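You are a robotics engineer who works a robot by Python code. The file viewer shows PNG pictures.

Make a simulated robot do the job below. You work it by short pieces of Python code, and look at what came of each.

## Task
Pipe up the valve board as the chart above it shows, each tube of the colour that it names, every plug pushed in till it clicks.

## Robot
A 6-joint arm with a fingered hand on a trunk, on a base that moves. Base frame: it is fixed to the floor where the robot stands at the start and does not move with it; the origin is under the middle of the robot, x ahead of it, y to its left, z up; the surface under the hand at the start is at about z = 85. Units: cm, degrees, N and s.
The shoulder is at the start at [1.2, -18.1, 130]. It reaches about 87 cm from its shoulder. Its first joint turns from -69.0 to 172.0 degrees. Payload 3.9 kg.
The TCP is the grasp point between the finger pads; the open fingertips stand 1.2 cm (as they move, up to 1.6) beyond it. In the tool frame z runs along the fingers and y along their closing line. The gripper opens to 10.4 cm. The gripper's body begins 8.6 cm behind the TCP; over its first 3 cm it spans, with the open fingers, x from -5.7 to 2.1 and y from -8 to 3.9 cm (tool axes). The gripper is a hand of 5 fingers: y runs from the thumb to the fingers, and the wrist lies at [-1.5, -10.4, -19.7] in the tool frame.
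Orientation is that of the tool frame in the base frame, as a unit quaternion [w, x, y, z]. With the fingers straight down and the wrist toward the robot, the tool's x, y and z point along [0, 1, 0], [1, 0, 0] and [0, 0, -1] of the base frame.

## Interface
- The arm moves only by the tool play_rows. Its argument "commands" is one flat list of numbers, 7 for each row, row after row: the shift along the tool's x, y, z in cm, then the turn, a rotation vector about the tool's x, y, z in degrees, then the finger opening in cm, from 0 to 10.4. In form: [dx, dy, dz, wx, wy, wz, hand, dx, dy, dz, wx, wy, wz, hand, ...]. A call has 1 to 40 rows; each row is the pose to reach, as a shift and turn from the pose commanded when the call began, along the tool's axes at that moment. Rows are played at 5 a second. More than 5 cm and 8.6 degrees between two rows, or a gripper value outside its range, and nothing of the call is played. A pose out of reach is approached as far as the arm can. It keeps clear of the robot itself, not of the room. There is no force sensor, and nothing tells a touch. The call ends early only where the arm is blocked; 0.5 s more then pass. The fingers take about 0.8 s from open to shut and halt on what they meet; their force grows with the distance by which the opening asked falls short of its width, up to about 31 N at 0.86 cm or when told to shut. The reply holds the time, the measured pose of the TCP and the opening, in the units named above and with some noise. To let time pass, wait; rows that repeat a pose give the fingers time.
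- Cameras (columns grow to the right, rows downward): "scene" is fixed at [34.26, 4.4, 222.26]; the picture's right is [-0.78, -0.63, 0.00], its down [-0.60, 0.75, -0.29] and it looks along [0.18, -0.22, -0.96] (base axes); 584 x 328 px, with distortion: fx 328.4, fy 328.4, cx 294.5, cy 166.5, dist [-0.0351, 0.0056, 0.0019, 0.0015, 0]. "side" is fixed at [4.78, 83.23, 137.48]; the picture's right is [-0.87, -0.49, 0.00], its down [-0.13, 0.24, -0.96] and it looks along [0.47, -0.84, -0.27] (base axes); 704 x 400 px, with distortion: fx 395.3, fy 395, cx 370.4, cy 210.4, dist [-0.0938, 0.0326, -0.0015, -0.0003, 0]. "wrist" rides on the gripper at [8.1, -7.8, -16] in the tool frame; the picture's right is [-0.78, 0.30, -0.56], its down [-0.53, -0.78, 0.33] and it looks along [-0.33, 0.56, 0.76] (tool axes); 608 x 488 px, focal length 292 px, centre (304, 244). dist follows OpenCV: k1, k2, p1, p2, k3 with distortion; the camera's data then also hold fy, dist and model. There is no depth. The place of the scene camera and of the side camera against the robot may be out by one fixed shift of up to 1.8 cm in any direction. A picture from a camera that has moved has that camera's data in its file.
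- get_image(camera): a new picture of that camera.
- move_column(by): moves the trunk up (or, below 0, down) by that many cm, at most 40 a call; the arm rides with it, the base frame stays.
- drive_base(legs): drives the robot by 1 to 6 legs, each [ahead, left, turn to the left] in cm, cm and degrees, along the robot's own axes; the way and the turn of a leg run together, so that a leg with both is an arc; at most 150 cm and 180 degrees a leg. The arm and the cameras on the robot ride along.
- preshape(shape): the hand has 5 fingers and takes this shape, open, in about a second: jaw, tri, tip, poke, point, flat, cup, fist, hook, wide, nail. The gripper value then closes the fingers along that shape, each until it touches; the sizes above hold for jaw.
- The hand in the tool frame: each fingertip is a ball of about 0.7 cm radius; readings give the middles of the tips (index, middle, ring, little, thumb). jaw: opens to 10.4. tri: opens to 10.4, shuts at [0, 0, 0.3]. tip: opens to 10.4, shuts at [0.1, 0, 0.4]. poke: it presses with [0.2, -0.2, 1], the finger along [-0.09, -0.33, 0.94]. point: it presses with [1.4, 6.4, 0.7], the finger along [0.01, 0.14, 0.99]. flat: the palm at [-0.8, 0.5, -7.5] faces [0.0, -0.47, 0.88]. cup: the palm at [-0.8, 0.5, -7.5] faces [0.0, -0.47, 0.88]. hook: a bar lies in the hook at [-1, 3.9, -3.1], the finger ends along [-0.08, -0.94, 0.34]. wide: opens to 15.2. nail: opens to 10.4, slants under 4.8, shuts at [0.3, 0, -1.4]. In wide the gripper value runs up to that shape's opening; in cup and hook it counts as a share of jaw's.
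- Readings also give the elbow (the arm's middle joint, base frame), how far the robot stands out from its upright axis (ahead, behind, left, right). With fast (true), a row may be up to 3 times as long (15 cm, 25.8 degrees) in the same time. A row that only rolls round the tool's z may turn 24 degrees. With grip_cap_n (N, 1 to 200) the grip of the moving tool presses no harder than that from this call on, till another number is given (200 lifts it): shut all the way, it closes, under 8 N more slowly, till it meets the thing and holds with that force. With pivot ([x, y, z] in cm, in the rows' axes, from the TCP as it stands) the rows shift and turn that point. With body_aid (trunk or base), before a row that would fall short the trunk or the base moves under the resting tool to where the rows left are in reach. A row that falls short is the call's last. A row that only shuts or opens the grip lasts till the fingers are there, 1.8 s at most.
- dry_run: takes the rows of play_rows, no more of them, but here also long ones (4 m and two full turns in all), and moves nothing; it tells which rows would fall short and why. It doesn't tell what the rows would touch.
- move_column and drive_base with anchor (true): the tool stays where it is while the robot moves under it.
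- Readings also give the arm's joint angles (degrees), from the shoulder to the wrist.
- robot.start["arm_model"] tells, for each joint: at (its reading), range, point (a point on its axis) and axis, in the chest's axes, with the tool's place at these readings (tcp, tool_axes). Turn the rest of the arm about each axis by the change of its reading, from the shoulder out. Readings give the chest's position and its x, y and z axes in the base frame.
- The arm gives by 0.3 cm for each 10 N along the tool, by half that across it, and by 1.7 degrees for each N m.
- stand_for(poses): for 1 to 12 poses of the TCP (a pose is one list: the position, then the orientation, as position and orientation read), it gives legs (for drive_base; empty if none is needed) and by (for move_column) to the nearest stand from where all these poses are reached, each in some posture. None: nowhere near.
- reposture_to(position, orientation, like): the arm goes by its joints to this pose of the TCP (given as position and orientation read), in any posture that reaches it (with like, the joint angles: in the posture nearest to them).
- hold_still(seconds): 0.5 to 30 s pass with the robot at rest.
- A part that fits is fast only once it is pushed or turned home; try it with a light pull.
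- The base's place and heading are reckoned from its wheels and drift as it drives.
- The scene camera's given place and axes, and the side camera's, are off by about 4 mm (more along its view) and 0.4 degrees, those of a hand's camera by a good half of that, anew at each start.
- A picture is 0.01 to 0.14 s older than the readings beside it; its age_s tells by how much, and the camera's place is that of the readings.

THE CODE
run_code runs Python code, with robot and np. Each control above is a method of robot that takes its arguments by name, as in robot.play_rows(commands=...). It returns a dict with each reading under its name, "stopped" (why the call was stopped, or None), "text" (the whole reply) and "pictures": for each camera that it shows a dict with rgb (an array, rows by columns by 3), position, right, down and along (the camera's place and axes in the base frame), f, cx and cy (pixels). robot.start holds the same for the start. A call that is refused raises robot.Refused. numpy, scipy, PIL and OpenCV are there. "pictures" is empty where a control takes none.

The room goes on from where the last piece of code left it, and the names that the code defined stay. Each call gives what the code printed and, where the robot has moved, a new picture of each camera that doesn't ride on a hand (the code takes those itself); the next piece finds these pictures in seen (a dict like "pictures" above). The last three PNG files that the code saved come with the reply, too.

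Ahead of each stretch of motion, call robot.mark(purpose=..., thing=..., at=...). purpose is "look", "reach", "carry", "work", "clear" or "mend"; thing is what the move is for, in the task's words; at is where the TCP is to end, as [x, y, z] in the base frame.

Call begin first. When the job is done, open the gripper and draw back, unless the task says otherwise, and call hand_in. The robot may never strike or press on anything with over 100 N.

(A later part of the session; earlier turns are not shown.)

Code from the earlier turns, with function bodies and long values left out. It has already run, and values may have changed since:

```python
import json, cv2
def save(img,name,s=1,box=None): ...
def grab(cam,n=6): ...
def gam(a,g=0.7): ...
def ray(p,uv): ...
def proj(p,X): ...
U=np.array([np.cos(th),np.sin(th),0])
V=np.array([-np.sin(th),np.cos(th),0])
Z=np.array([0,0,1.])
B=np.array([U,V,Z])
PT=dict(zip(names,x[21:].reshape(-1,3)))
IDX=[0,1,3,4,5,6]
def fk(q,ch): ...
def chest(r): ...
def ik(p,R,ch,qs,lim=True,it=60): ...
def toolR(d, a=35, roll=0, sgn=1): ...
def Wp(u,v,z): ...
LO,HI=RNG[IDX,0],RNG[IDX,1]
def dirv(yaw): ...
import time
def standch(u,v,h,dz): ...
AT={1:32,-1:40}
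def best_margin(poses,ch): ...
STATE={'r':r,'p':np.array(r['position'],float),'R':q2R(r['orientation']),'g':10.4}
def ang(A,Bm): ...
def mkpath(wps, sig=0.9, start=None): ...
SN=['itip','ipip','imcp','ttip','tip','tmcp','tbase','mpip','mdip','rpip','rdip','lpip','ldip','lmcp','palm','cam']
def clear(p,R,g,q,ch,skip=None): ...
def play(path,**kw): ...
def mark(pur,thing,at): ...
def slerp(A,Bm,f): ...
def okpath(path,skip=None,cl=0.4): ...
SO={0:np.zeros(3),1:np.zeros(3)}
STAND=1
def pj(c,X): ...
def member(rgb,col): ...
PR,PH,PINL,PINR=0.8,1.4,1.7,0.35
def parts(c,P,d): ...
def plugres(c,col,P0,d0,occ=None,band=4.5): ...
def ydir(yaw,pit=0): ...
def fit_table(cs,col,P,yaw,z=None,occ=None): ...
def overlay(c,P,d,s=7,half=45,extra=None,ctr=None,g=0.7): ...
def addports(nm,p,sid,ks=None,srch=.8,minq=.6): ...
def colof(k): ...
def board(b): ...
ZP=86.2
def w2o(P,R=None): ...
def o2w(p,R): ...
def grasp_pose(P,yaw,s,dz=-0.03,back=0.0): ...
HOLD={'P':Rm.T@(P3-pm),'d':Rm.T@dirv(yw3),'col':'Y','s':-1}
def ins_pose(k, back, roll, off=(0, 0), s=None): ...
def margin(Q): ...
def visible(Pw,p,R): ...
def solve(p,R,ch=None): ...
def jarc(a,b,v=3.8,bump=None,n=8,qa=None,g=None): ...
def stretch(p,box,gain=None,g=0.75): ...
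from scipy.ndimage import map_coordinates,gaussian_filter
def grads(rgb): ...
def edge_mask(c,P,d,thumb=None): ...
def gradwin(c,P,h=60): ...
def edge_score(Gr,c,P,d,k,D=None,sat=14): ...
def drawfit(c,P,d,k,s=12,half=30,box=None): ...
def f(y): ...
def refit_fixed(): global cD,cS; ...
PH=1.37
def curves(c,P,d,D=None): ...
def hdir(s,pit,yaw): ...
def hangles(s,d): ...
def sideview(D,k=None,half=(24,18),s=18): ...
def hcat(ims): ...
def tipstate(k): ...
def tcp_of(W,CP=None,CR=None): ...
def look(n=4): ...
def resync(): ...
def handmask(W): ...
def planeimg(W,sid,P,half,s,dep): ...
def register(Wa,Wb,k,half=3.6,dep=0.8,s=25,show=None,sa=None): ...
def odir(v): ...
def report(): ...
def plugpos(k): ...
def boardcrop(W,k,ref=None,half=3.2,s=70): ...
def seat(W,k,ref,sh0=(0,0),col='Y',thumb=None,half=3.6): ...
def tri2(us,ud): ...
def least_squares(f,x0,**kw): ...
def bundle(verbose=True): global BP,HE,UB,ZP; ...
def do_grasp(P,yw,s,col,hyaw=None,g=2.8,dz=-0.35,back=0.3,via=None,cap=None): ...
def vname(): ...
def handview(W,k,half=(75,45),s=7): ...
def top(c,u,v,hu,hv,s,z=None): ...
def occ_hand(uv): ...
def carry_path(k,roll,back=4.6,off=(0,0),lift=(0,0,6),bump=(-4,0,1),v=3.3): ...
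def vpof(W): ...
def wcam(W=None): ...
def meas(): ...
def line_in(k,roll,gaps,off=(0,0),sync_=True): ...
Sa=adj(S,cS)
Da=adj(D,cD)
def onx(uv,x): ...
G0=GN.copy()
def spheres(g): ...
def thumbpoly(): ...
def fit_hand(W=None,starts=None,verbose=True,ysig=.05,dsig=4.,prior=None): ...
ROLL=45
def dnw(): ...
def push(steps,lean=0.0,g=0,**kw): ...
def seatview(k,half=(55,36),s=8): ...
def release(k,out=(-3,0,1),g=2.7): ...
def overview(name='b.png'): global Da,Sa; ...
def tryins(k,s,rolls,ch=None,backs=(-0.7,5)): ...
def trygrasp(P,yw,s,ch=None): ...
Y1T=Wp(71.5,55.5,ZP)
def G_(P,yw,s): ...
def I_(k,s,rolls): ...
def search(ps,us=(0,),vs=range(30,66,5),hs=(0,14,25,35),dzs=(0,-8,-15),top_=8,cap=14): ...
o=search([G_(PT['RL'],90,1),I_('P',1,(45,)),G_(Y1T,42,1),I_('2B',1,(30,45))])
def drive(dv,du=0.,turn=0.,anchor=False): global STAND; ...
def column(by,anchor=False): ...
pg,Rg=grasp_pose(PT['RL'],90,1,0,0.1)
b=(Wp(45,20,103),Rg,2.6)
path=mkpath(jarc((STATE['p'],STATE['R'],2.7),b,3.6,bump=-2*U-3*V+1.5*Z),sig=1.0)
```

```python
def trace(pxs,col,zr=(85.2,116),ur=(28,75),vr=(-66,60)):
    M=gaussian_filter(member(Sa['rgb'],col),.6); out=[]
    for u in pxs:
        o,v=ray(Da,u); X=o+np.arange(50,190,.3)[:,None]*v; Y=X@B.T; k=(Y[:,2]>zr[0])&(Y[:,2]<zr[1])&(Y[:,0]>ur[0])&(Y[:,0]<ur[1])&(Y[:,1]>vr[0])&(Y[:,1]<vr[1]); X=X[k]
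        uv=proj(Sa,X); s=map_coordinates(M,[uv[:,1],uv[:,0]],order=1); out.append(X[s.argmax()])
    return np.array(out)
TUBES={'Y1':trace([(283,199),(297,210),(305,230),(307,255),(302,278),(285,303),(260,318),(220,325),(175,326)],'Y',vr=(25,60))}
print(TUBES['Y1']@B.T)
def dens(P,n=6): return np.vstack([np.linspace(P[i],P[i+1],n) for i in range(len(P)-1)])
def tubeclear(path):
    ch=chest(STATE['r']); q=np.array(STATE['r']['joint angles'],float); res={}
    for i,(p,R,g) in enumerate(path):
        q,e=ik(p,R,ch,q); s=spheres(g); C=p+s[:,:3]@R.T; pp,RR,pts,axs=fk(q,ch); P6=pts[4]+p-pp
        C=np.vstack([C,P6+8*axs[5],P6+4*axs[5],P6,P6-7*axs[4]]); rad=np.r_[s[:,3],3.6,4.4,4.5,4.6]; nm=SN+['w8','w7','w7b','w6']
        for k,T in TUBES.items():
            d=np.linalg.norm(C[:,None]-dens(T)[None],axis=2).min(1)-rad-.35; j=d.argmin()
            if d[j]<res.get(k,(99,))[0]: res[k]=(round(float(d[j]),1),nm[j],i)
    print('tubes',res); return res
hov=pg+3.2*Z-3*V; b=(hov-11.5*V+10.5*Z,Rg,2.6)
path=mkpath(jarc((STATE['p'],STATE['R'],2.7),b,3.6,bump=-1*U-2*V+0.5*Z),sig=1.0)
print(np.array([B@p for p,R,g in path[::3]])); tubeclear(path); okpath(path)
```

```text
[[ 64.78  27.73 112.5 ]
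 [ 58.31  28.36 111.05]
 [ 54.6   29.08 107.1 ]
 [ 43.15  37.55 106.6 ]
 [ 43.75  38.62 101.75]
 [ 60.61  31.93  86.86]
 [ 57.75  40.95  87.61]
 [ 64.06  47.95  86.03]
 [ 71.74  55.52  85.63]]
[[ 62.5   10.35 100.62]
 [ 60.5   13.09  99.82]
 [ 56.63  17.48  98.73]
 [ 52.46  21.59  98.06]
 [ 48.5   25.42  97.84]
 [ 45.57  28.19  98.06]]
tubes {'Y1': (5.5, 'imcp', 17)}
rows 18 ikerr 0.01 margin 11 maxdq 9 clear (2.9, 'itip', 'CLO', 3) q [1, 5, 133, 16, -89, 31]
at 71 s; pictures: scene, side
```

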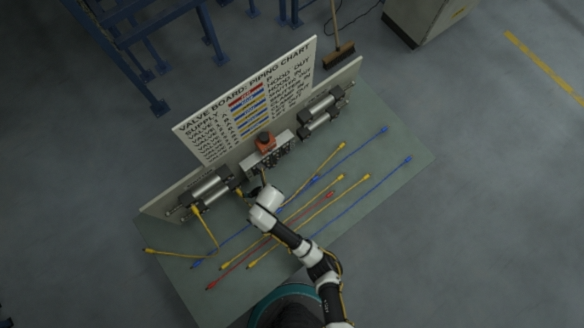

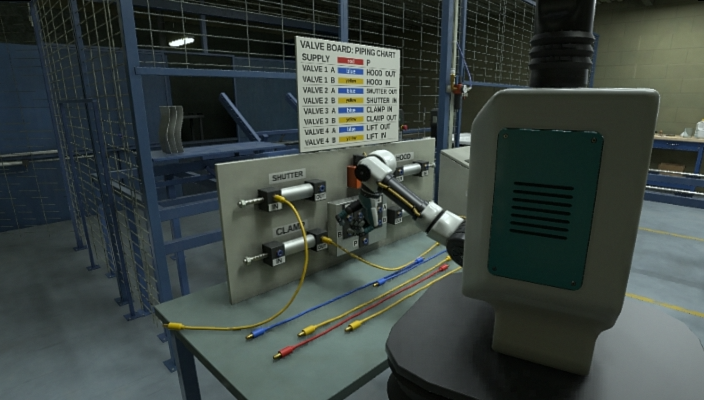

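```python
TUBES['Y1']=trace([(283,199),(297,210),(305,230),(307,255),(302,278),(285,303),(260,318),(220,325),(175,326)],'Y',vr=(25,60),ur=(47,75)); print(TUBES['Y1']@B.T)
b=(hov-11.5*V+10.5*Z-1.5*U,Rg,2.6)
path=mkpath(jarc((STATE['p'],STATE['R'],2.7),b,3.6,bump=-1.5*U-2.5*V+0.5*Z),sig=1.0); tubeclear(path)
if okpath(path):
    play(path); addports(vname(),STATE['W'],STAND); drive(11.5); column(-9); save(gam(STATE['W']['rgb']),'a.png',1.3)
```

```text
[[ 64.78  27.73 112.5 ]
 [ 58.31  28.36 111.05]
 [ 54.6   29.08 107.1 ]
 [ 51.34  31.32 102.44]
 [ 52.27  32.36  96.76]
 [ 60.61  31.93  86.86]
 [ 57.75  40.95  87.61]
 [ 64.06  47.95  86.03]
 [ 71.74  55.52  85.63]]
tubes {'Y1': (4.6, 'ipip', 17)}
rows 18 ikerr 0.01 margin 8 maxdq 9 clear (3.1, 'itip', 'CLO', 3) q [-2, 3, 136, 15, -89, 31]
t 75.9 uvz [43.85 28.46 97.8 ] err [ 0.1  -0.01 -0.31] (reply [ 0.08 -0.1  -0.3 ] ) rot 0.3 grip 2.68 tips [0.2, 2.0, -1.41] [0.19, -2.08, -1.48] q [-1, 2, 136, 14, -90, 30] 
W19 1B(0.06,0.05 q0.86 n130) CLI(-0.01,0.02 q0.89 n115)
drove [-0.32 46.87  0.  ] -0.7 tcp [43.92 40.01 97.94] 
column [9.95, 45.28, 120.96] tcp [43.9  39.89 88.99]
at 79 s; pictures: scene, side, a.png
```

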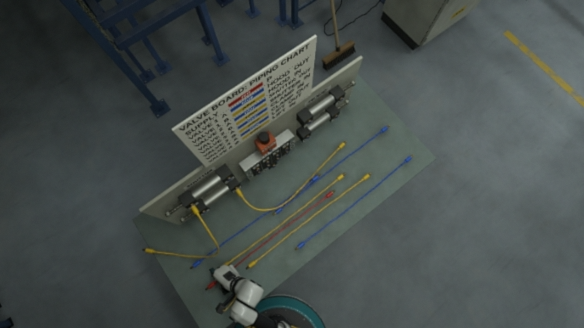

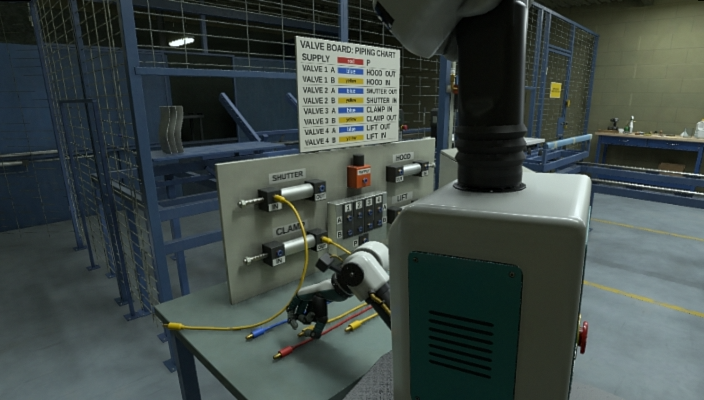

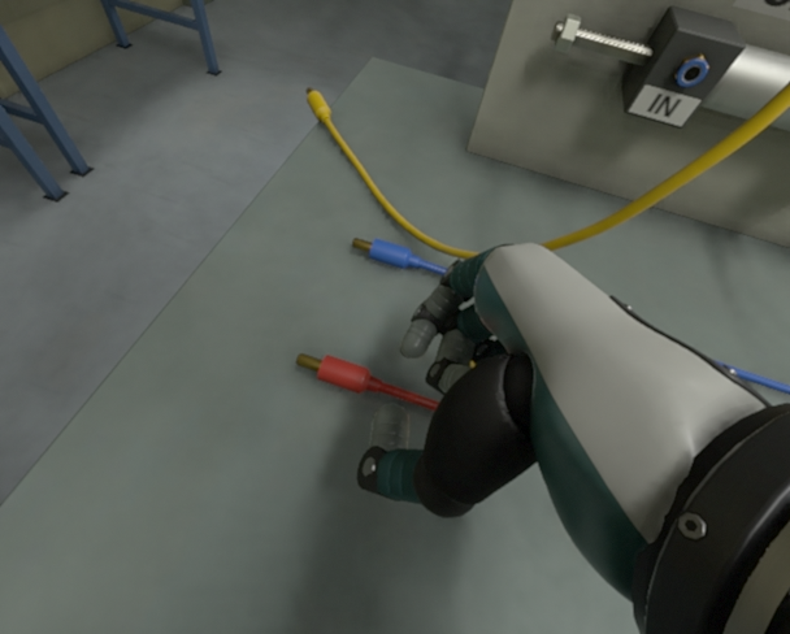

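```python
NAILHAND=np.array([(608,290),(410,183),(372,190),(338,203),(305,255),(305,278),(326,282),(326,322),(316,314),(302,308),(287,314),(283,340),(272,352),(276,378),(340,400),(375,388),(408,356),(425,418),(490,468),(490,488),(608,488)],np.float32)
def occ_hand(uv): return np.array([cv2.pointPolygonTest(NAILHAND,(float(a),float(b)),True)>-1.5 for a,b in uv])
HANDPOLY=NAILHAND.copy()
def locate(col,P,yw,W=None):
    c=wcam(W); P,yw,off,e=fit_table([c],col,P,yw,ZP,occ_hand); print('plug',B@P,'yaw %.1f off %.2f rms %.2f'%(yw,off,e)); return P,yw,overlay(c,P,dirv(yw),4,45)
def grasp(P,yw,s,col,hyaw=None,g=2.6,dz=0.0,back=0.1,via=None,cl=0.1):
    resync(); pg,Rg=grasp_pose(P,yw if hyaw is None else hyaw,s,dz,back); w=[(pg+(1.5*Z-0.6*dirv(yw) if via is None else via),Rg,g,2.0),(pg,Rg,g,0.9)]
    path=mkpath(w,sig=0.7)
    if not okpath(path,cl=cl): return None
    HOLD.update(P=G0+back*hdir(s,0,0),d=Rg.T@odir(dirv(yw)),col=col,s=s)
    play(path+[(pg,Rg,2.1),(pg,Rg,0)],grip_cap_n=10); return fit_hand(starts=[(0,0),(0,4),(0,-4)])
addports(vname(),STATE['W'],STAND); bundle()
P,yw,im0=locate('R',PT['RL'],90)
if abs(yw-90)<5: im1=grasp(P,yw,1,'R'); save(hcat([im0,im1]),'a.png')
ROLL=45; path=carry_path('P',ROLL,3.4,lift=(0,-1,5),bump=(-3,0,2)); print(np.array([B@p for p,R,g in path[::3]])); tubeclear(path); okpath(path,'P')
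```

```text
W20 CLI(-0.07,-0.03 q0.90 n272)
rms 0.35 HE [-0.16  0.01  0.23  0.06 -0.13 -0.14] sd [0.05 0.04 0.06 0.08 0.08 0.08] board [  0.17  67.39  -4.55   4.6  101.46  96.96  92.25 112.17  17.54  32.53  97.59 112.62   0.06] SO [0.15, -0.13, -0.04] ZP 85.81 lastVP [ 0. -0. -0. -0. -0.  0.] viewrms [0.5, 0.4, 0.2, 0.0]
plug [45.33 42.77 85.81] yaw 89.9 off 0.69 rms 0.14
rows 7 ikerr 0.00 margin 7 maxdq 4 clear (0.7, 'lpip', 'table', 5) q [-1, -7, 129, 8, -82, 22]
dry: would fall short: row 3, 4, 5, 6, 7 (row 3: the arm would meet the robot's body; short by 2.0 cm and 0.0 degrees; the last pose is in reach with the trunk moved by -15.0 cm; with body_aid the robot looks for a place from which the rows are in reach)
fingertips at the last pose, as now bent (base fra
Traceback (most recent call last):
  File "code67", line 15, in <module>
    if abs(yw-90)<5: im1=grasp(P,yw,1,'R'); save(hcat([im0,im1]),'a.png')
                                                 ~~~~^^^^^^^^^^^
  File "code29", line 41, in hcat
    h=max(i.shape[0] for i in ims); return np.hstack([np.pad(i,((0,h-i.shape[0]),(0,4),(0,0))) for i in ims])
  File "code29", line 41, in <genexpr>
    h=max(i.shape[0] for i in ims); return np.hstack([np.pad(i,((0,h-i.shape[0]),(0,4),(0,0))) for i in ims])
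          ^^^^^^^
AttributeError: 'NoneType' object has no attribute 'shape'
at 79 s; pictures: scene, side
```

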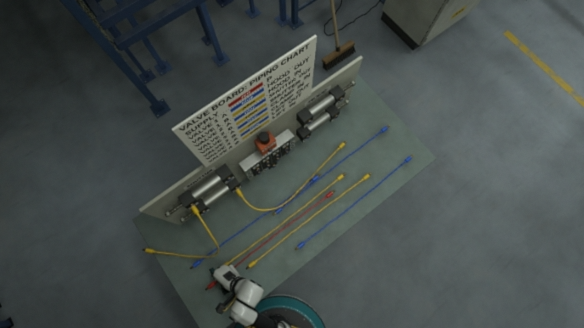

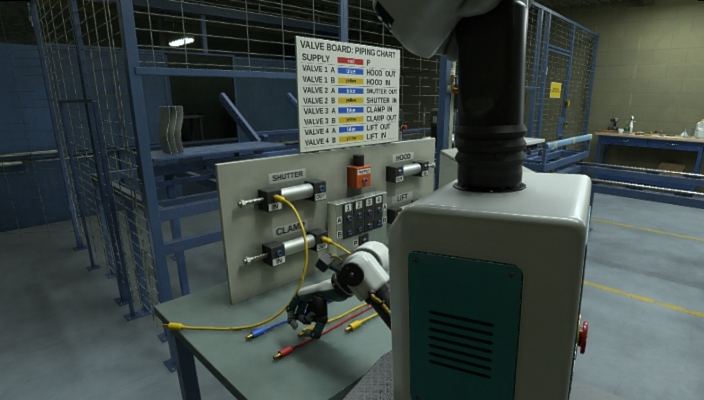

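```python
drive(4.5,anchor=True); print(STATE['r']['joint angles'])
addports(vname(),STATE['W'],STAND); bundle(False)
P,yw,im0=locate('R',P,90)
im1=grasp(P,yw,1,'R') if abs(yw-90)<5 else None
save(hcat([im0]+([im1] if im1 is not None else [])),'a.png')
```

```text
drove [-0.38 51.91  0.  ] -0.9 tcp [43.77 39.93 88.97] 
[-7.1, 24.8, 0.0, 139.5, 26.9, -79.3, 44.9]
W21 CLI(0.05,0.09 q0.91 n279)
plug [45.01 42.9  85.81] yaw 89.9 off 0.83 rms 0.15
rows 7 ikerr 0.00 margin 5 maxdq 7 clear (0.7, 'lpip', 'table', 5) q [-4, 9, 131, 19, -79, 31]
t 83.9 uvz [45.16 43.23 84.4 ] err [-0.01 -0.07 -0.01] (reply [ 0.02 -0.19  0.05] ) rot 0.1 grip 1.4 tips [0.25, 1.36, -1.48] [0.28, -1.38, -1.59] q [-4, 8, 131, 18, -79, 31] 
  fit -61.5 [ 0.55 -0.09 -1.66] pitch 2.9 yaw 4.1 tip [ 3.16  0.13 -0.1 ] |  fit -61.5 [ 0.55 -0.09 -1.65] pitch 2.8 yaw 4.1 tip [ 3.16  0.13 -0.1 ] | below tips -0.25 ahead 0.17
at 84 s; pictures: scene, side, a.png
```

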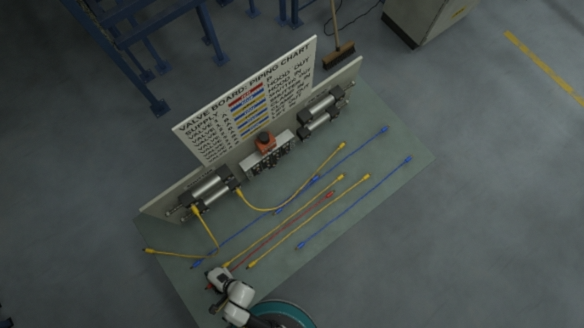

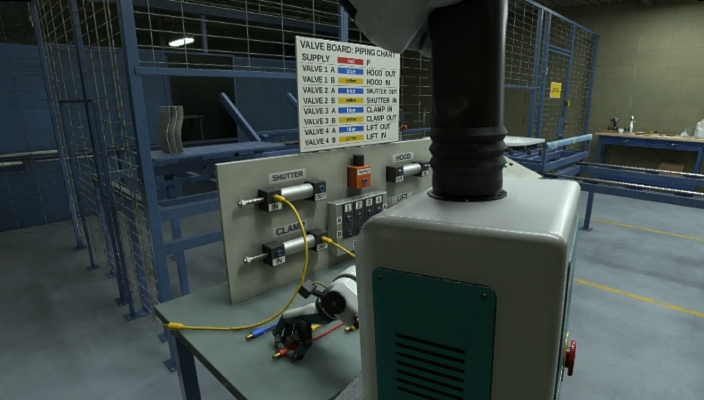

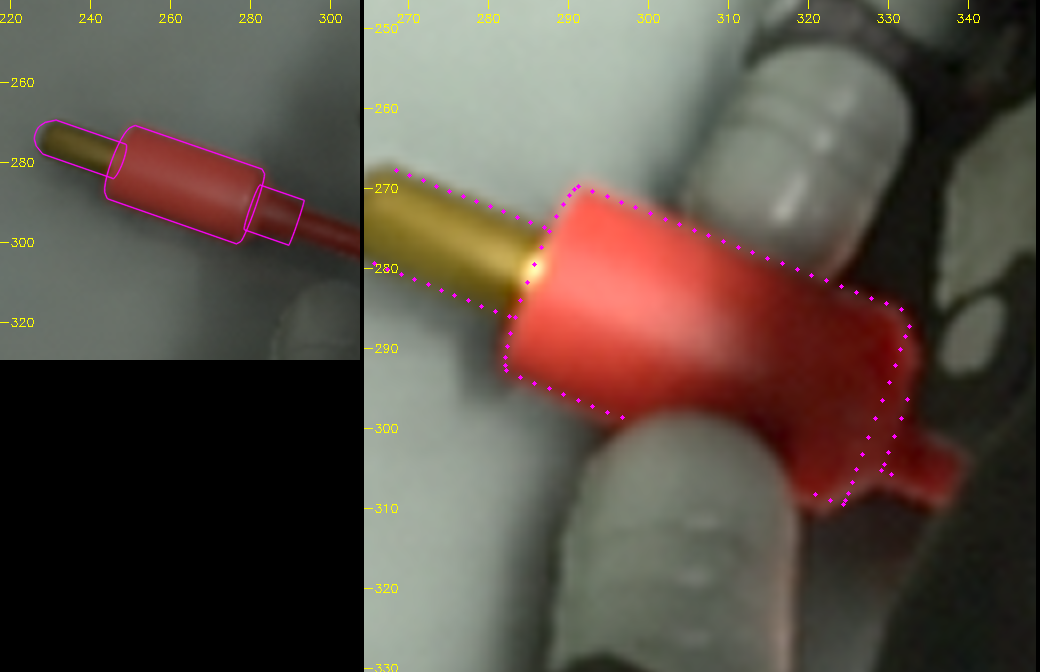

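```python
def margin(Q):
    m=np.minimum(np.minimum(np.minimum(Q-LO,HI-Q)[...,[0,1,3,4,5]].min(-1),np.minimum((Q[...,2]-20)*0.6,HI[2]-Q[...,2])),np.minimum(85-Q[...,1],np.abs(Q[...,4])-5))
    return np.minimum(m,Q[...,1]+2+np.maximum(Q[...,0],0)*.7)
o=search([I_('P',1,(45,)),G_(Wp(59,-35,ZP),-80,-1),I_('3B',-1,(0,15)),G_(PT['Y3R'],-90,-1),I_('LII',-1,(0,15,30)),G_(Wp(48,10,ZP),90,1),I_('4B',1,(35,45)),G_(PT['B2R'],-90,-1),I_('LIO',-1,(0,15,30)),I_('4A',1,(0,15,30,45))],vs=(0,4,8,12,16,20),hs=(13,),dzs=(4,0,-4,-9),top_=6,cap=18)
```

```text
(np.float64(138.4), (0, 4, 13, 0), [18, 32, 37, 8, 17, -9, 16, 26, 36, 14])
(np.float64(133.5), (0, 4, 13, -4), [18, 34, 39, 8, 21, -9, 10, 26, 36, 14])
(np.float64(131.3), (0, 0, 13, 4), [13, 26, 28, 1, 20, -9, 22, 24, 35, 17])
(np.float64(130.1), (0, 16, 13, -4), [19, 32, 40, 33, -9, 3, 17, 13, 22, 15])
(np.float64(130.0), (0, 8, 13, -4), [17, 36, 41, 16, 9, -13, 11, 24, 29, 16])
(np.float64(127.4), (0, 0, 13, 0), [14, 27, 30, 1, 25, -9, 16, 30, 38, 13])
at 84 s; pictures: none, as the robot has not moved
```

```python
ROLL=45; mark('carry','red tube to P',ins_pose('P',0,ROLL)[0])
column(9); print(STATE['r']['grip_width'])
if STATE['r']['grip_width']>0.9:
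    drive(-44.5); print(STATE['r']['grip_width'],STATE['r']['fingertips'])
addports(vname(),STATE['W'],STAND,srch=1.3); overview(); save(hcat([gam(STATE['W']['rgb']).astype(np.uint8),fit_hand()]),'a.png')
```

```text
column [9.62, 49.71, 130.02] tcp [45.16 43.35 93.31] 
1.23
drove [0.17 6.77 0.  ] -0.8 tcp [45.1  -1.82 93.36] 
1.19 [[0.34, 1.26, -1.48], [-0.85, -0.21, -5.69], [-2.58, -0.5, -6.3], [-3.62, -0.55, -7.0], [0.31, -1.41, -1.47]]
W22 P(-0.63,-0.26 q0.90 n109) 1B(-0.51,-0.18 q0.92 n157) 2B(-0.59,-0.17 q0.89 n163) 3B(-0.68,-0.20 q0.90 n167) 4B(-0.77,-0.21 q0.90 n172) 1A(-0.51,-0.11 q0.91 n239) 2A(-0.60,-0.11 q0.89 n247) 3A(-0.67,-0.12 q0.88 n252) 4A(-0.77,-0.13 q0.91 n259) LIO(-1.02,-0.25 q0.88 n189)
  fit -92.0 [ 0.46 -0.04 -1.25] pitch -5.0 yaw 5.7 tip [ 3.26  0.26 -0.07] |  fit -92.0 [ 0.46 -0.04 -1.25] pitch -5.0 yaw 5.7 tip [ 3.26  0.26 -0.07] | below tips 0.15 ahead 0.21
at 91 s; pictures: scene, side, b.png, a.png
```

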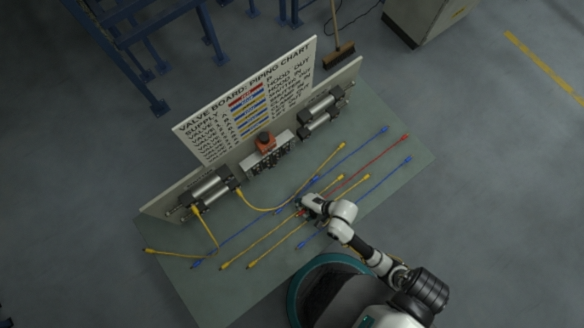

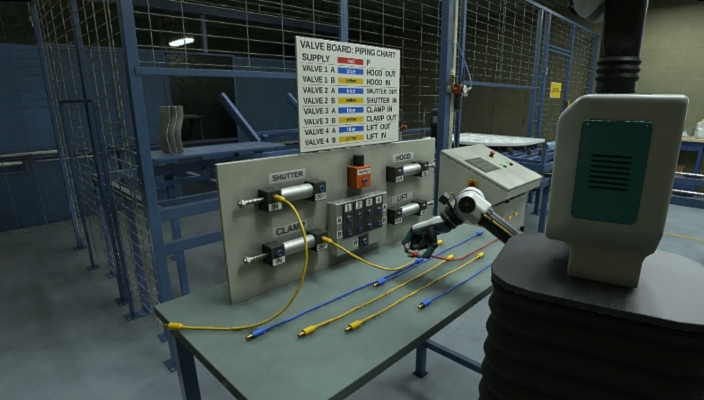

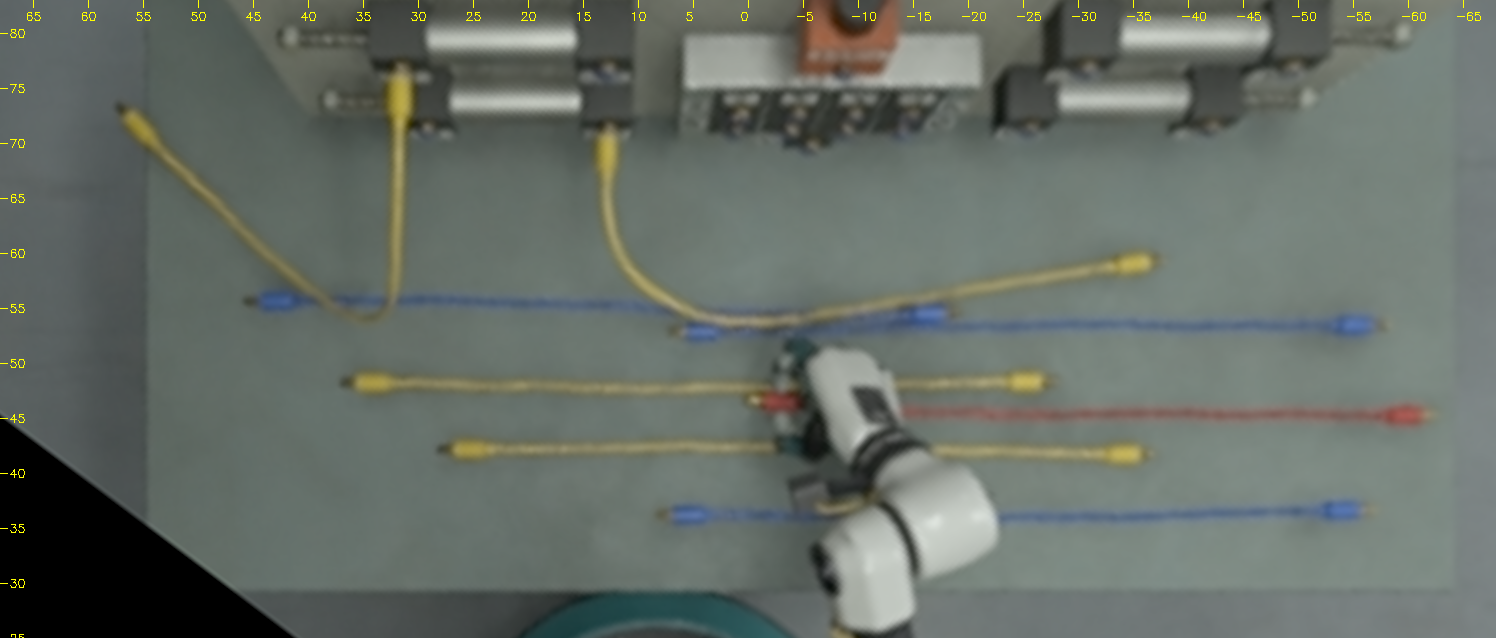

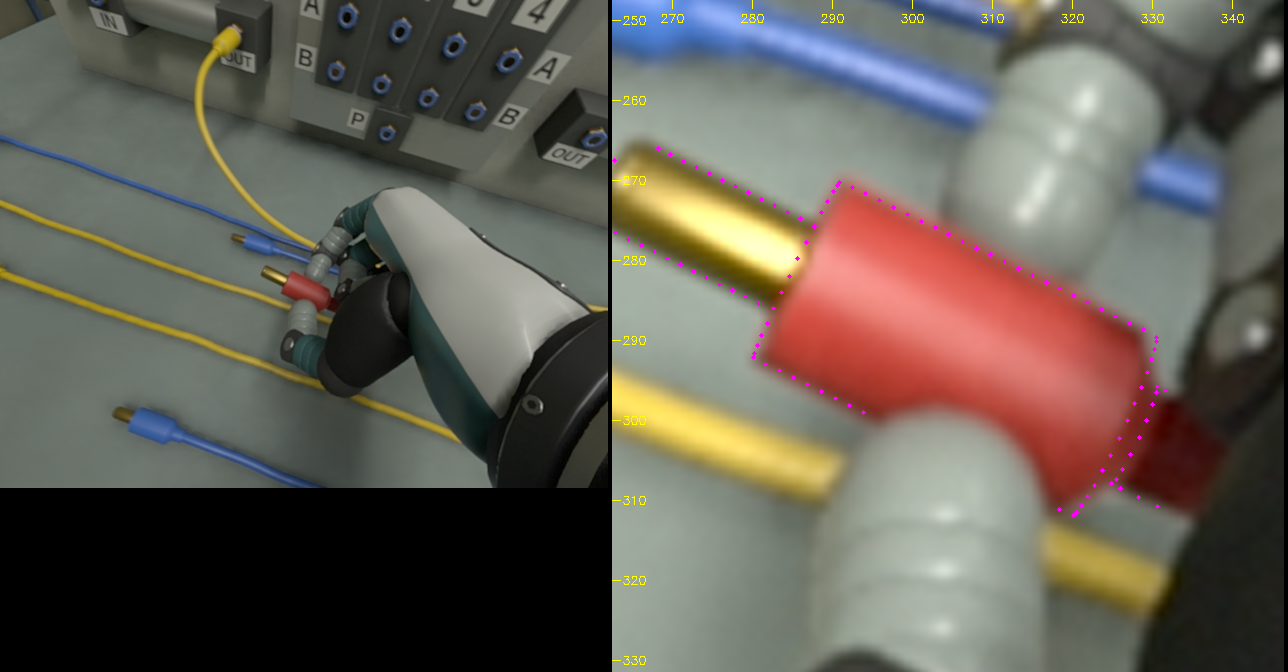

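```python
def hover(k,roll,path,view=True):
    if not okpath(path,k): return False
    play(path); return measure(k)
def measure(k):
    W=STATE['W']; addports(vname(),W,STAND); bundle(False); im=fit_hand(); tipstate(k); D=grab('side',10)
    if HOLD['s']==1: save(hcat([handview(W,k,(62,38),7),sideview(D,k,(17,13),20)]),'a.png')
    else: save(hcat([handview(W,k,(55,55),6),sideview(D,k,(17,13),20)]),'a.png')
    return True
bundle(); resync(); pv,Rv=ins_pose('P',3.4,ROLL)
path=mkpath(jarc((STATE['p'],STATE['R'],0),(pv,Rv,0),3.0,bump=2.5*V+2*Z-1*U),sig=1.0); print(np.array([B@p for p,R,g in path[::4]]))
hover('P',ROLL,path)
```

```text
rms 0.34 HE [-0.16  0.01  0.23  0.08 -0.12 -0.14] sd [0.05 0.04 0.06 0.08 0.07 0.07] board [  0.16  67.38  -4.56   4.61 101.47  96.97  92.26 112.18  17.54  32.53  97.59 112.63   0.06] SO [0.52, 0.42, 0.3] ZP 85.82 lastVP [-0.01  0.02  0.03  0.03  0.01  0.  ] viewrms [0.2, 0.0, 0.0, 0.2]
[[45.13 -1.8  93.33]
 [48.35 -0.36 93.48]
 [53.74  0.   93.29]
 [59.67 -2.46 92.03]
 [62.25 -4.16 91.3 ]]
rows 17 ikerr 0.01 margin 6 maxdq 7 clear (4.1, 'cam', 'sup', 15) q [26, 6, 88, 8, -90, 114]
t 95.1 uvz [62.41 -4.17 91.46] err [ 0.16 -0.01  0.16] (reply [ 0.04 -0.02  0.13] ) rot 0.1 grip 1.15 tips [0.33, 1.31, -1.37] [0.31, -1.41, -1.47] q [26, 5, 88, 7, -91, 114] 
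W23 1B(-0.07,0.26 q0.67 n155) 3B(0.05,0.11 q0.71 n226) 4B(0.10,0.02 q0.78 n280) 2A(0.01,0.12 q0.60 n572) 3A(0.05,0.08 q0.86 n771) 4A(0.08,0.04 q0.84 n1070)
  fit -83.1 [ 0.45 -0.03 -1.2 ] pitch -2.1 yaw -3.7 tip [ 3.18 -0.22  0.13] |  fit -83.1 [ 0.45 -0.03 -1.22] pitch -1.8 yaw -3.5 tip [ 3.18 -0.22  0.13] | below tips 0.14 ahead 0.21
tip rel port (in,left,up) [-1.61  0.35  0.31] gap face-mouth 3.28 dir yaw 8.7 pitch 4.5
at 101 s; pictures: scene, side, a.png
```

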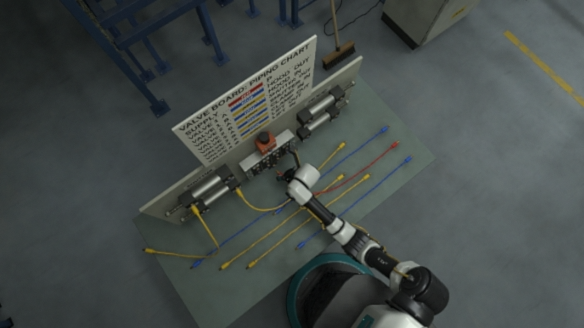

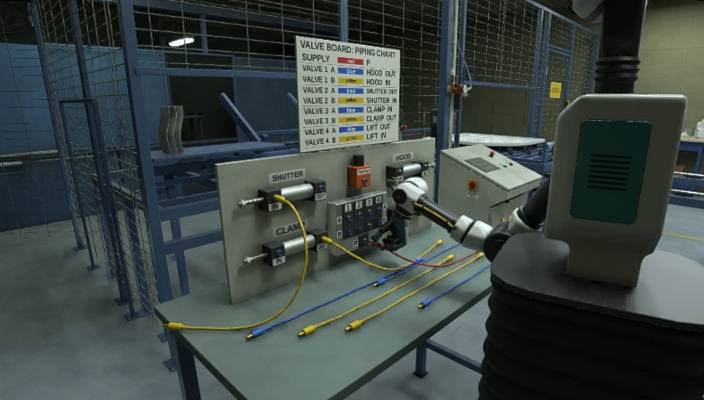

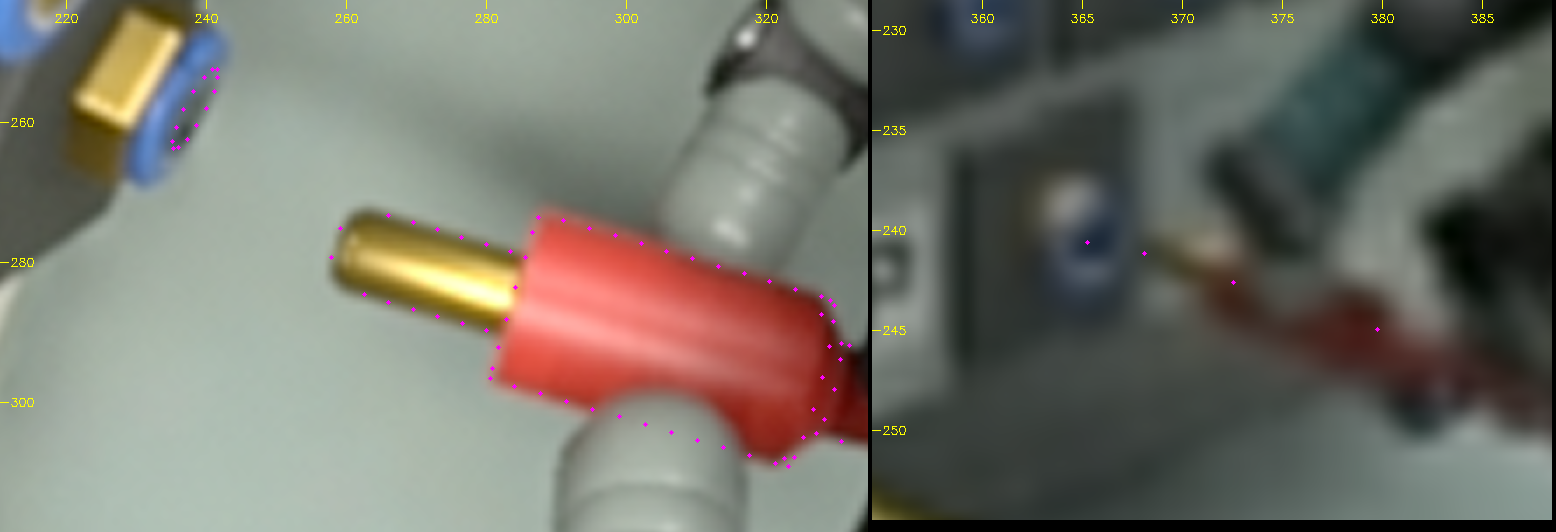

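```python
def tiperr(k):
    pm,Rm=o2w(*meas()); Pw=pm+Rm@HOLD['P']; dw=Rm@HOLD['d']; M=np.array([UB,np.cross(Z,UB),Z]); return M@(Pw+(PH+PINL)*dw-PT[k]),np.degrees(np.arccos(min(1,dw@UB)))
def approach(k,roll,gaps,off=(0,0)):
    resync(); ws=line_in(k,roll,gaps,off); a=ang(STATE['R'],ws[0][1])
    if a>4: ws=[((STATE['p']+ws[0][0])/2,slerp(STATE['R'],ws[0][1],.5),0)]+ws
    if not okpath(ws,k): return False
    return play(ws)
mark('work','push the plug into P',ins_pose('P',0,ROLL)[0])
approach('P',ROLL,[2.7,2.25]); measure('P')
```

```text
rows 3 ikerr 0.00 margin 21 maxdq 4 clear (2.9, 'cam', 'sup', 2) q [30, 4, 82, 3, -93, 123]
t 102.0 uvz [63.56 -4.06 91.38] err [0.07 0.09 0.03] (reply [0.13 0.15 0.11] ) rot 0.1 grip 1.09 tips [0.3, 1.27, -1.26] [0.25, -1.48, -1.54] q [30, 3, 83, 3, -94, 123] 
W24 3A(-0.07,0.23 q0.61 n582) 4A(0.06,0.22 q0.71 n820)
  fit -82.6 [ 0.42 -0.07 -1.12] pitch 0.7 yaw -9.1 tip [ 3.06 -0.55  0.32] |  fit -82.6 [ 0.42 -0.07 -1.12] pitch 0.7 yaw -9.1 tip [ 3.06 -0.55  0.32] | below tips 0.17 ahead 0.25
tip rel port (in,left,up) [-0.55  0.45  0.09] gap face-mouth 2.24 dir yaw 5.8 pitch 2.0
at 108 s; pictures: scene, side, a.png
```

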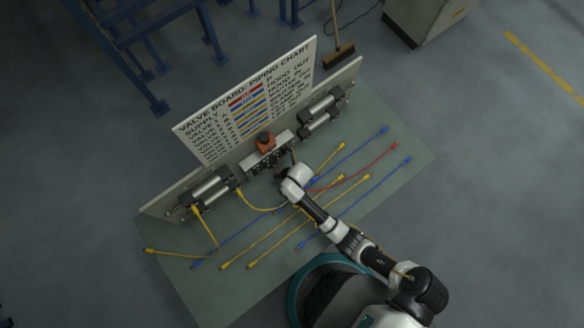

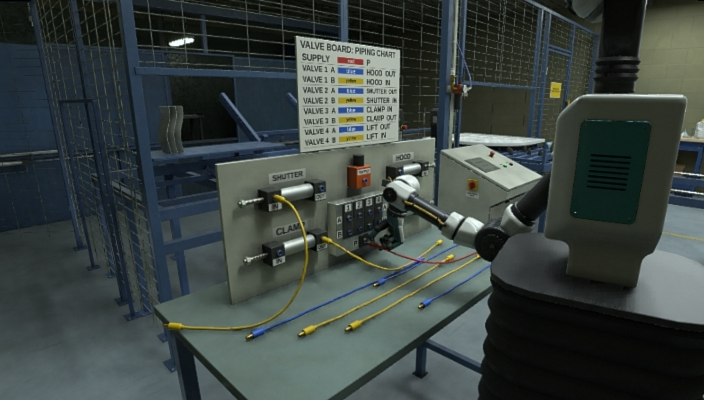

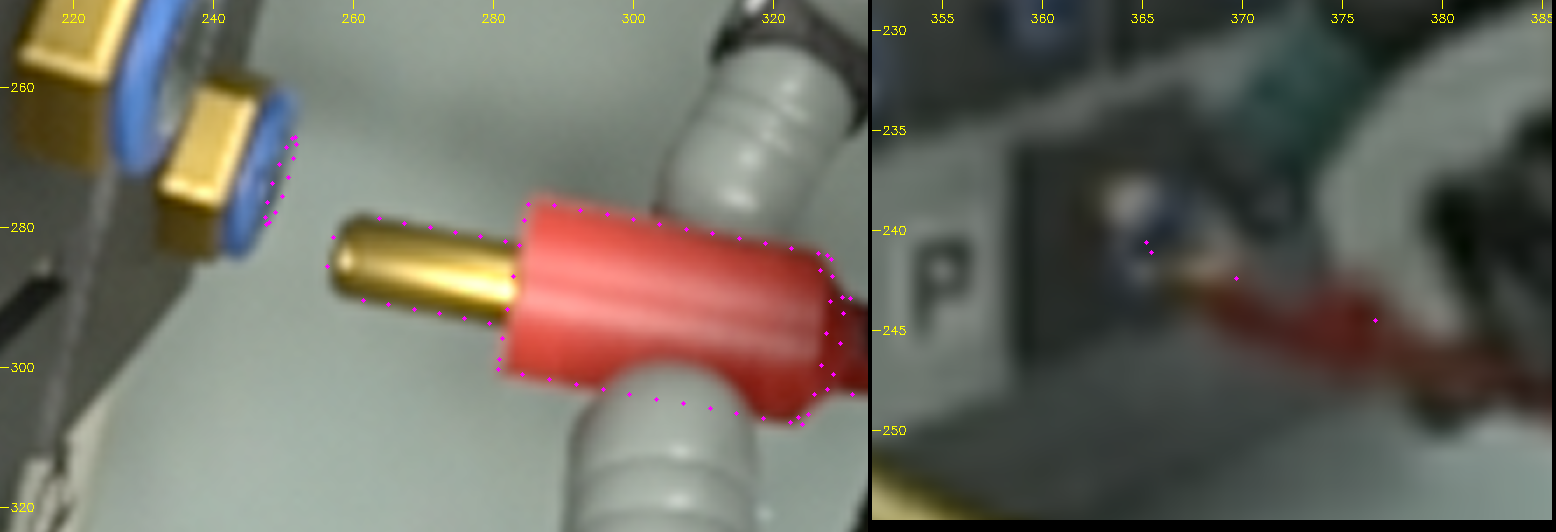

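```python
def quick_in(k,roll,gaps,off=(0,0),drift=0.0):
    pm,Rm=meas(); path=line_in(k,roll,gaps,off)
    if not okpath(path,k): return False
    t=time.time(); W=grab('wrist',1); d_old=HOLD['d'].copy(); fit_hand(W,starts=[(0,0)],dsig=8); 
    STATE['p'],STATE['R']=pm,Rm; ws=line_in(k,roll,gaps,off,sync_=False); a=ang(Rm,ws[0][1]); n=int(a/7)
    ws=[(pm+(ws[0][0]-pm)*(i+1)/(n+1),slerp(Rm,ws[0][1],(i+1)/(n+1)),0) for i in range(n)]+ws
    print('turn %.1f, took %.1f s'%(a,time.time()-t)); return play(ws)
quick_in('P',ROLL,[2.2,1.85,1.45,1.05,0.8],off=(-0.05,0.03))
save(handview(STATE['W'],'P',(55,36),8),'a.png'); print(STATE['r']['chest axes'][2])
```

```text
rows 5 ikerr 0.00 margin 20 maxdq 5 clear (1.8, 'tip', '2B', 4) q [34, 3, 77, 1, -93, 128]
  fit -78.2 [ 0.34 -0.08 -0.84] pitch 0.7 yaw -7.1 tip [ 3.   -0.46  0.61] | below tips 0.45 ahead 0.32
turn 4.4, took 1.6 s
t 113.2 uvz [64.8  -4.49 91.35] err [-0.14  0.02 -0.24] (reply [-0.2   0.12 -0.16] ) rot 0.2 grip 1.03 tips [0.3, 1.27, -1.26] [0.21, -1.26, -1.46] q [32, 3, 79, 1, -93, 127] 
[0.0096, -0.0022, 1.0]
at 113 s; pictures: scene, side, a.png
```

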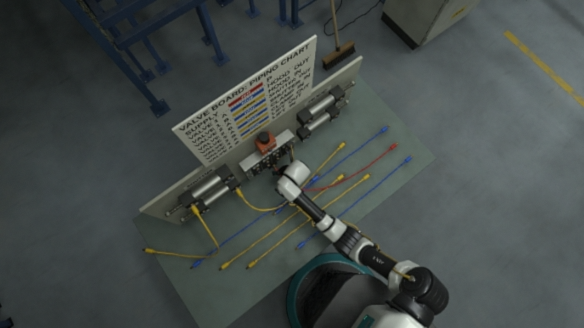

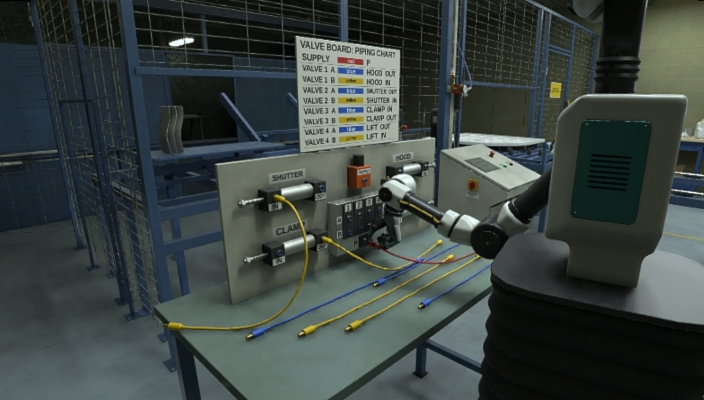

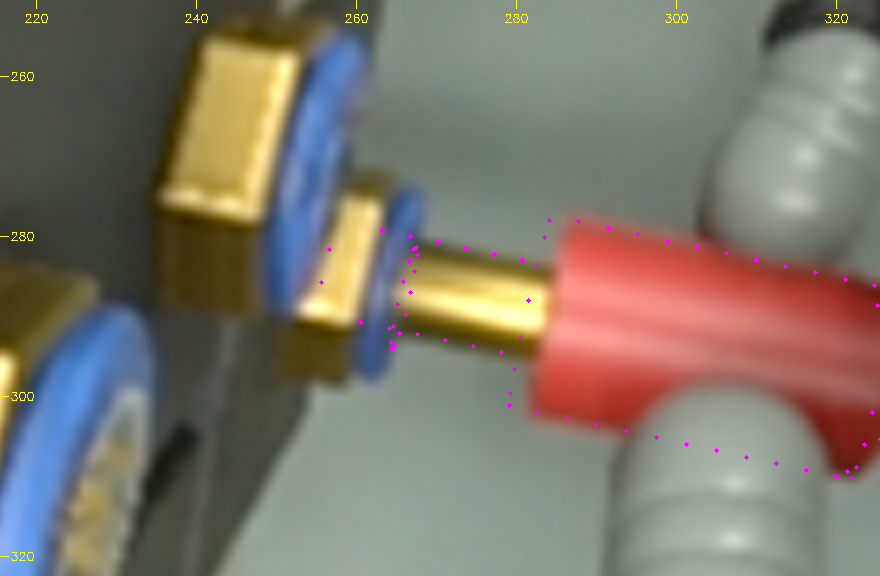

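```python
push([0.15,0.5,0.85,1.2,1.5],0.25,grip_cap_n=28)
save(handview(STATE['W'],'P',(55,36),8),'a.png'); print(STATE['r']['chest axes'][2])
```

```text
t 114.5 uvz [65.75 -4.32 91.63] err [-0.69  0.02  0.21] (reply [-0.69  0.06  0.22] ) rot 0.3 grip 0.89 tips [0.3, 1.27, -1.26] [-0.02, -1.2, -1.65] q [34, 3, 75, 1, -91, 126] 
[0.0072, -0.0012, 1.0]
at 115 s; pictures: scene, side, a.png
```

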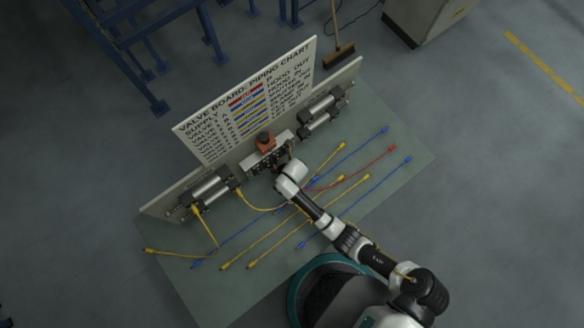

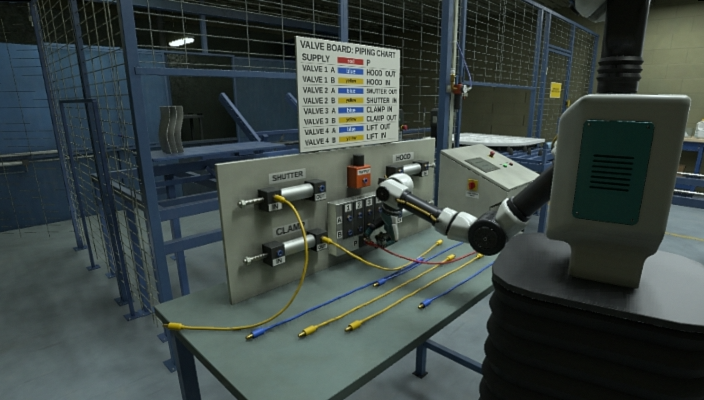

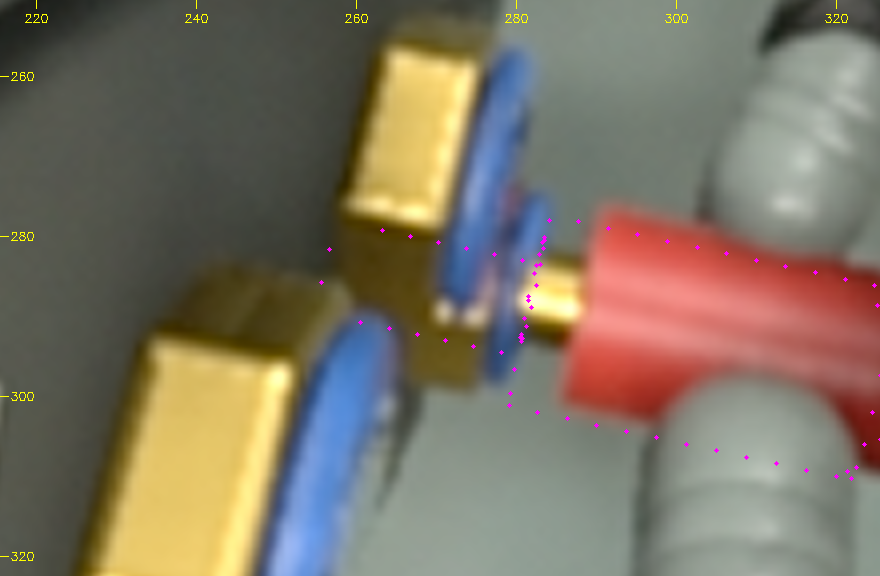

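```python
push([0.25,0.5],0.0,grip_cap_n=31)
save(handview(STATE['W'],'P',(55,36),8),'a.png'); print(STATE['r']['chest axes'][2])
```

```text
t 115.3 uvz [66.13 -4.29 91.67] err [-0.81  0.05  0.25] (reply [-0.82  0.01  0.15] ) rot 0.3 grip 0.88 tips [0.3, 1.27, -1.26] [-0.02, -1.2, -1.65] q [35, 3, 74, 1, -90, 126] 
[0.0064, -0.0008, 1.0]
at 115 s; pictures: scene, side, a.png
```

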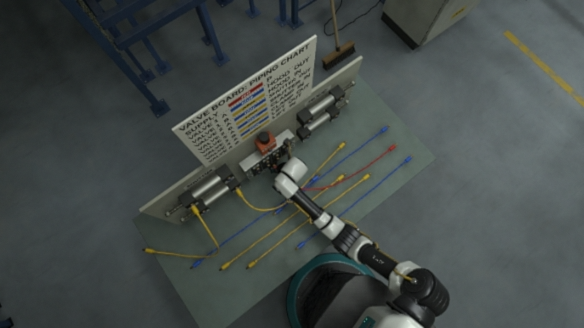

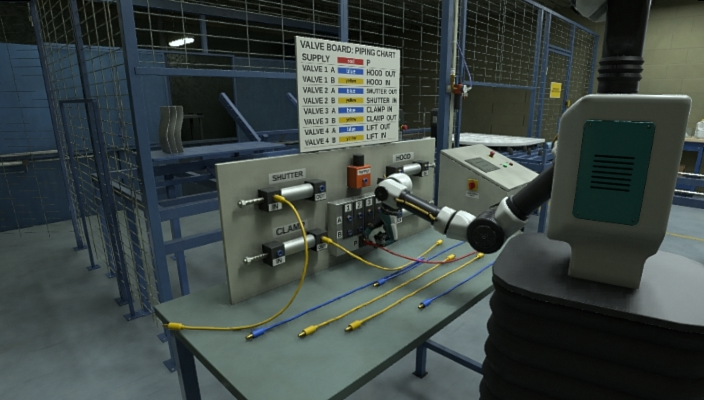

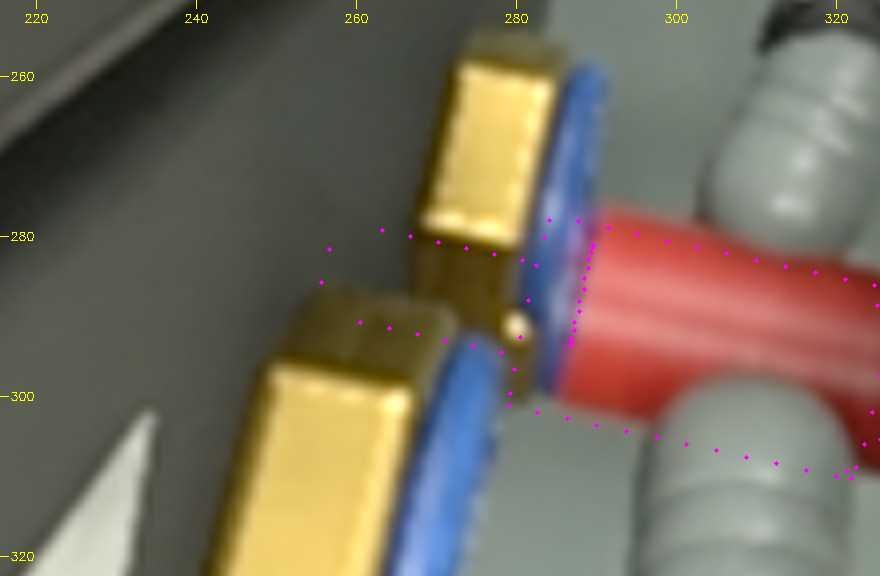

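```python
def pulltest(k,dist,lean=-0.2):
    u0=meas()[0]@U; n=int(np.ceil(dist/0.55)); push([-dist*(i+1)/n for i in range(n)],lean)
    e=(meas()[0]-STATE['p'])@U; e2=(np.array(STATE['r']['position'])-STATE['p'])@U; print('pull: held back by %.2f %.2f, hand moved %.2f, tilt'%(e,e2,meas()[0]@U-u0),STATE['r']['chest axes'][2])
    return (e+e2)/2
e=pulltest('P',1.7,-0.25); im=handview(STATE['W'],'P',(55,36),6); save(im,'a.png')
if e>0.25:
    path=release('P',(-3,-1,3))
    if okpath(path,'P',0.0): play(path,grip_cap_n=10); overview(); save(hcat([im,gam(STATE['W']['rgb']).astype(np.uint8)]),'a.png')
```

```text
t 116.5 uvz [65.56 -4.38 91.63] err [0.32 0.12 0.03] (reply [ 0.35  0.26 -0.04] ) rot 0.4 grip 0.68 tips [0.34, 1.11, -1.34] [0.34, -1.25, -1.54] q [33, 3, 78, 1, -92, 126] 
pull: held back by 0.32 0.35, hand moved -0.57, tilt [0.0125, -0.0026, 0.9999]
rows 8 ikerr 0.00 margin 11 maxdq 6 clear (1.1, 'tip', '2B', 1) q [29, 8, 93, 6, -104, 127]
t 118.7 uvz [62.01 -7.5  96.23] err [-0.17 -0.17 -0.19] (reply [-0.14 -0.05 -0.22] ) rot 0.1 grip 2.76 tips [0.2, 2.07, -1.38] [0.21, -2.23, -1.5] q [30, 7, 93, 5, -104, 127]
at 119 s; pictures: scene, side, b.png, a.png
```

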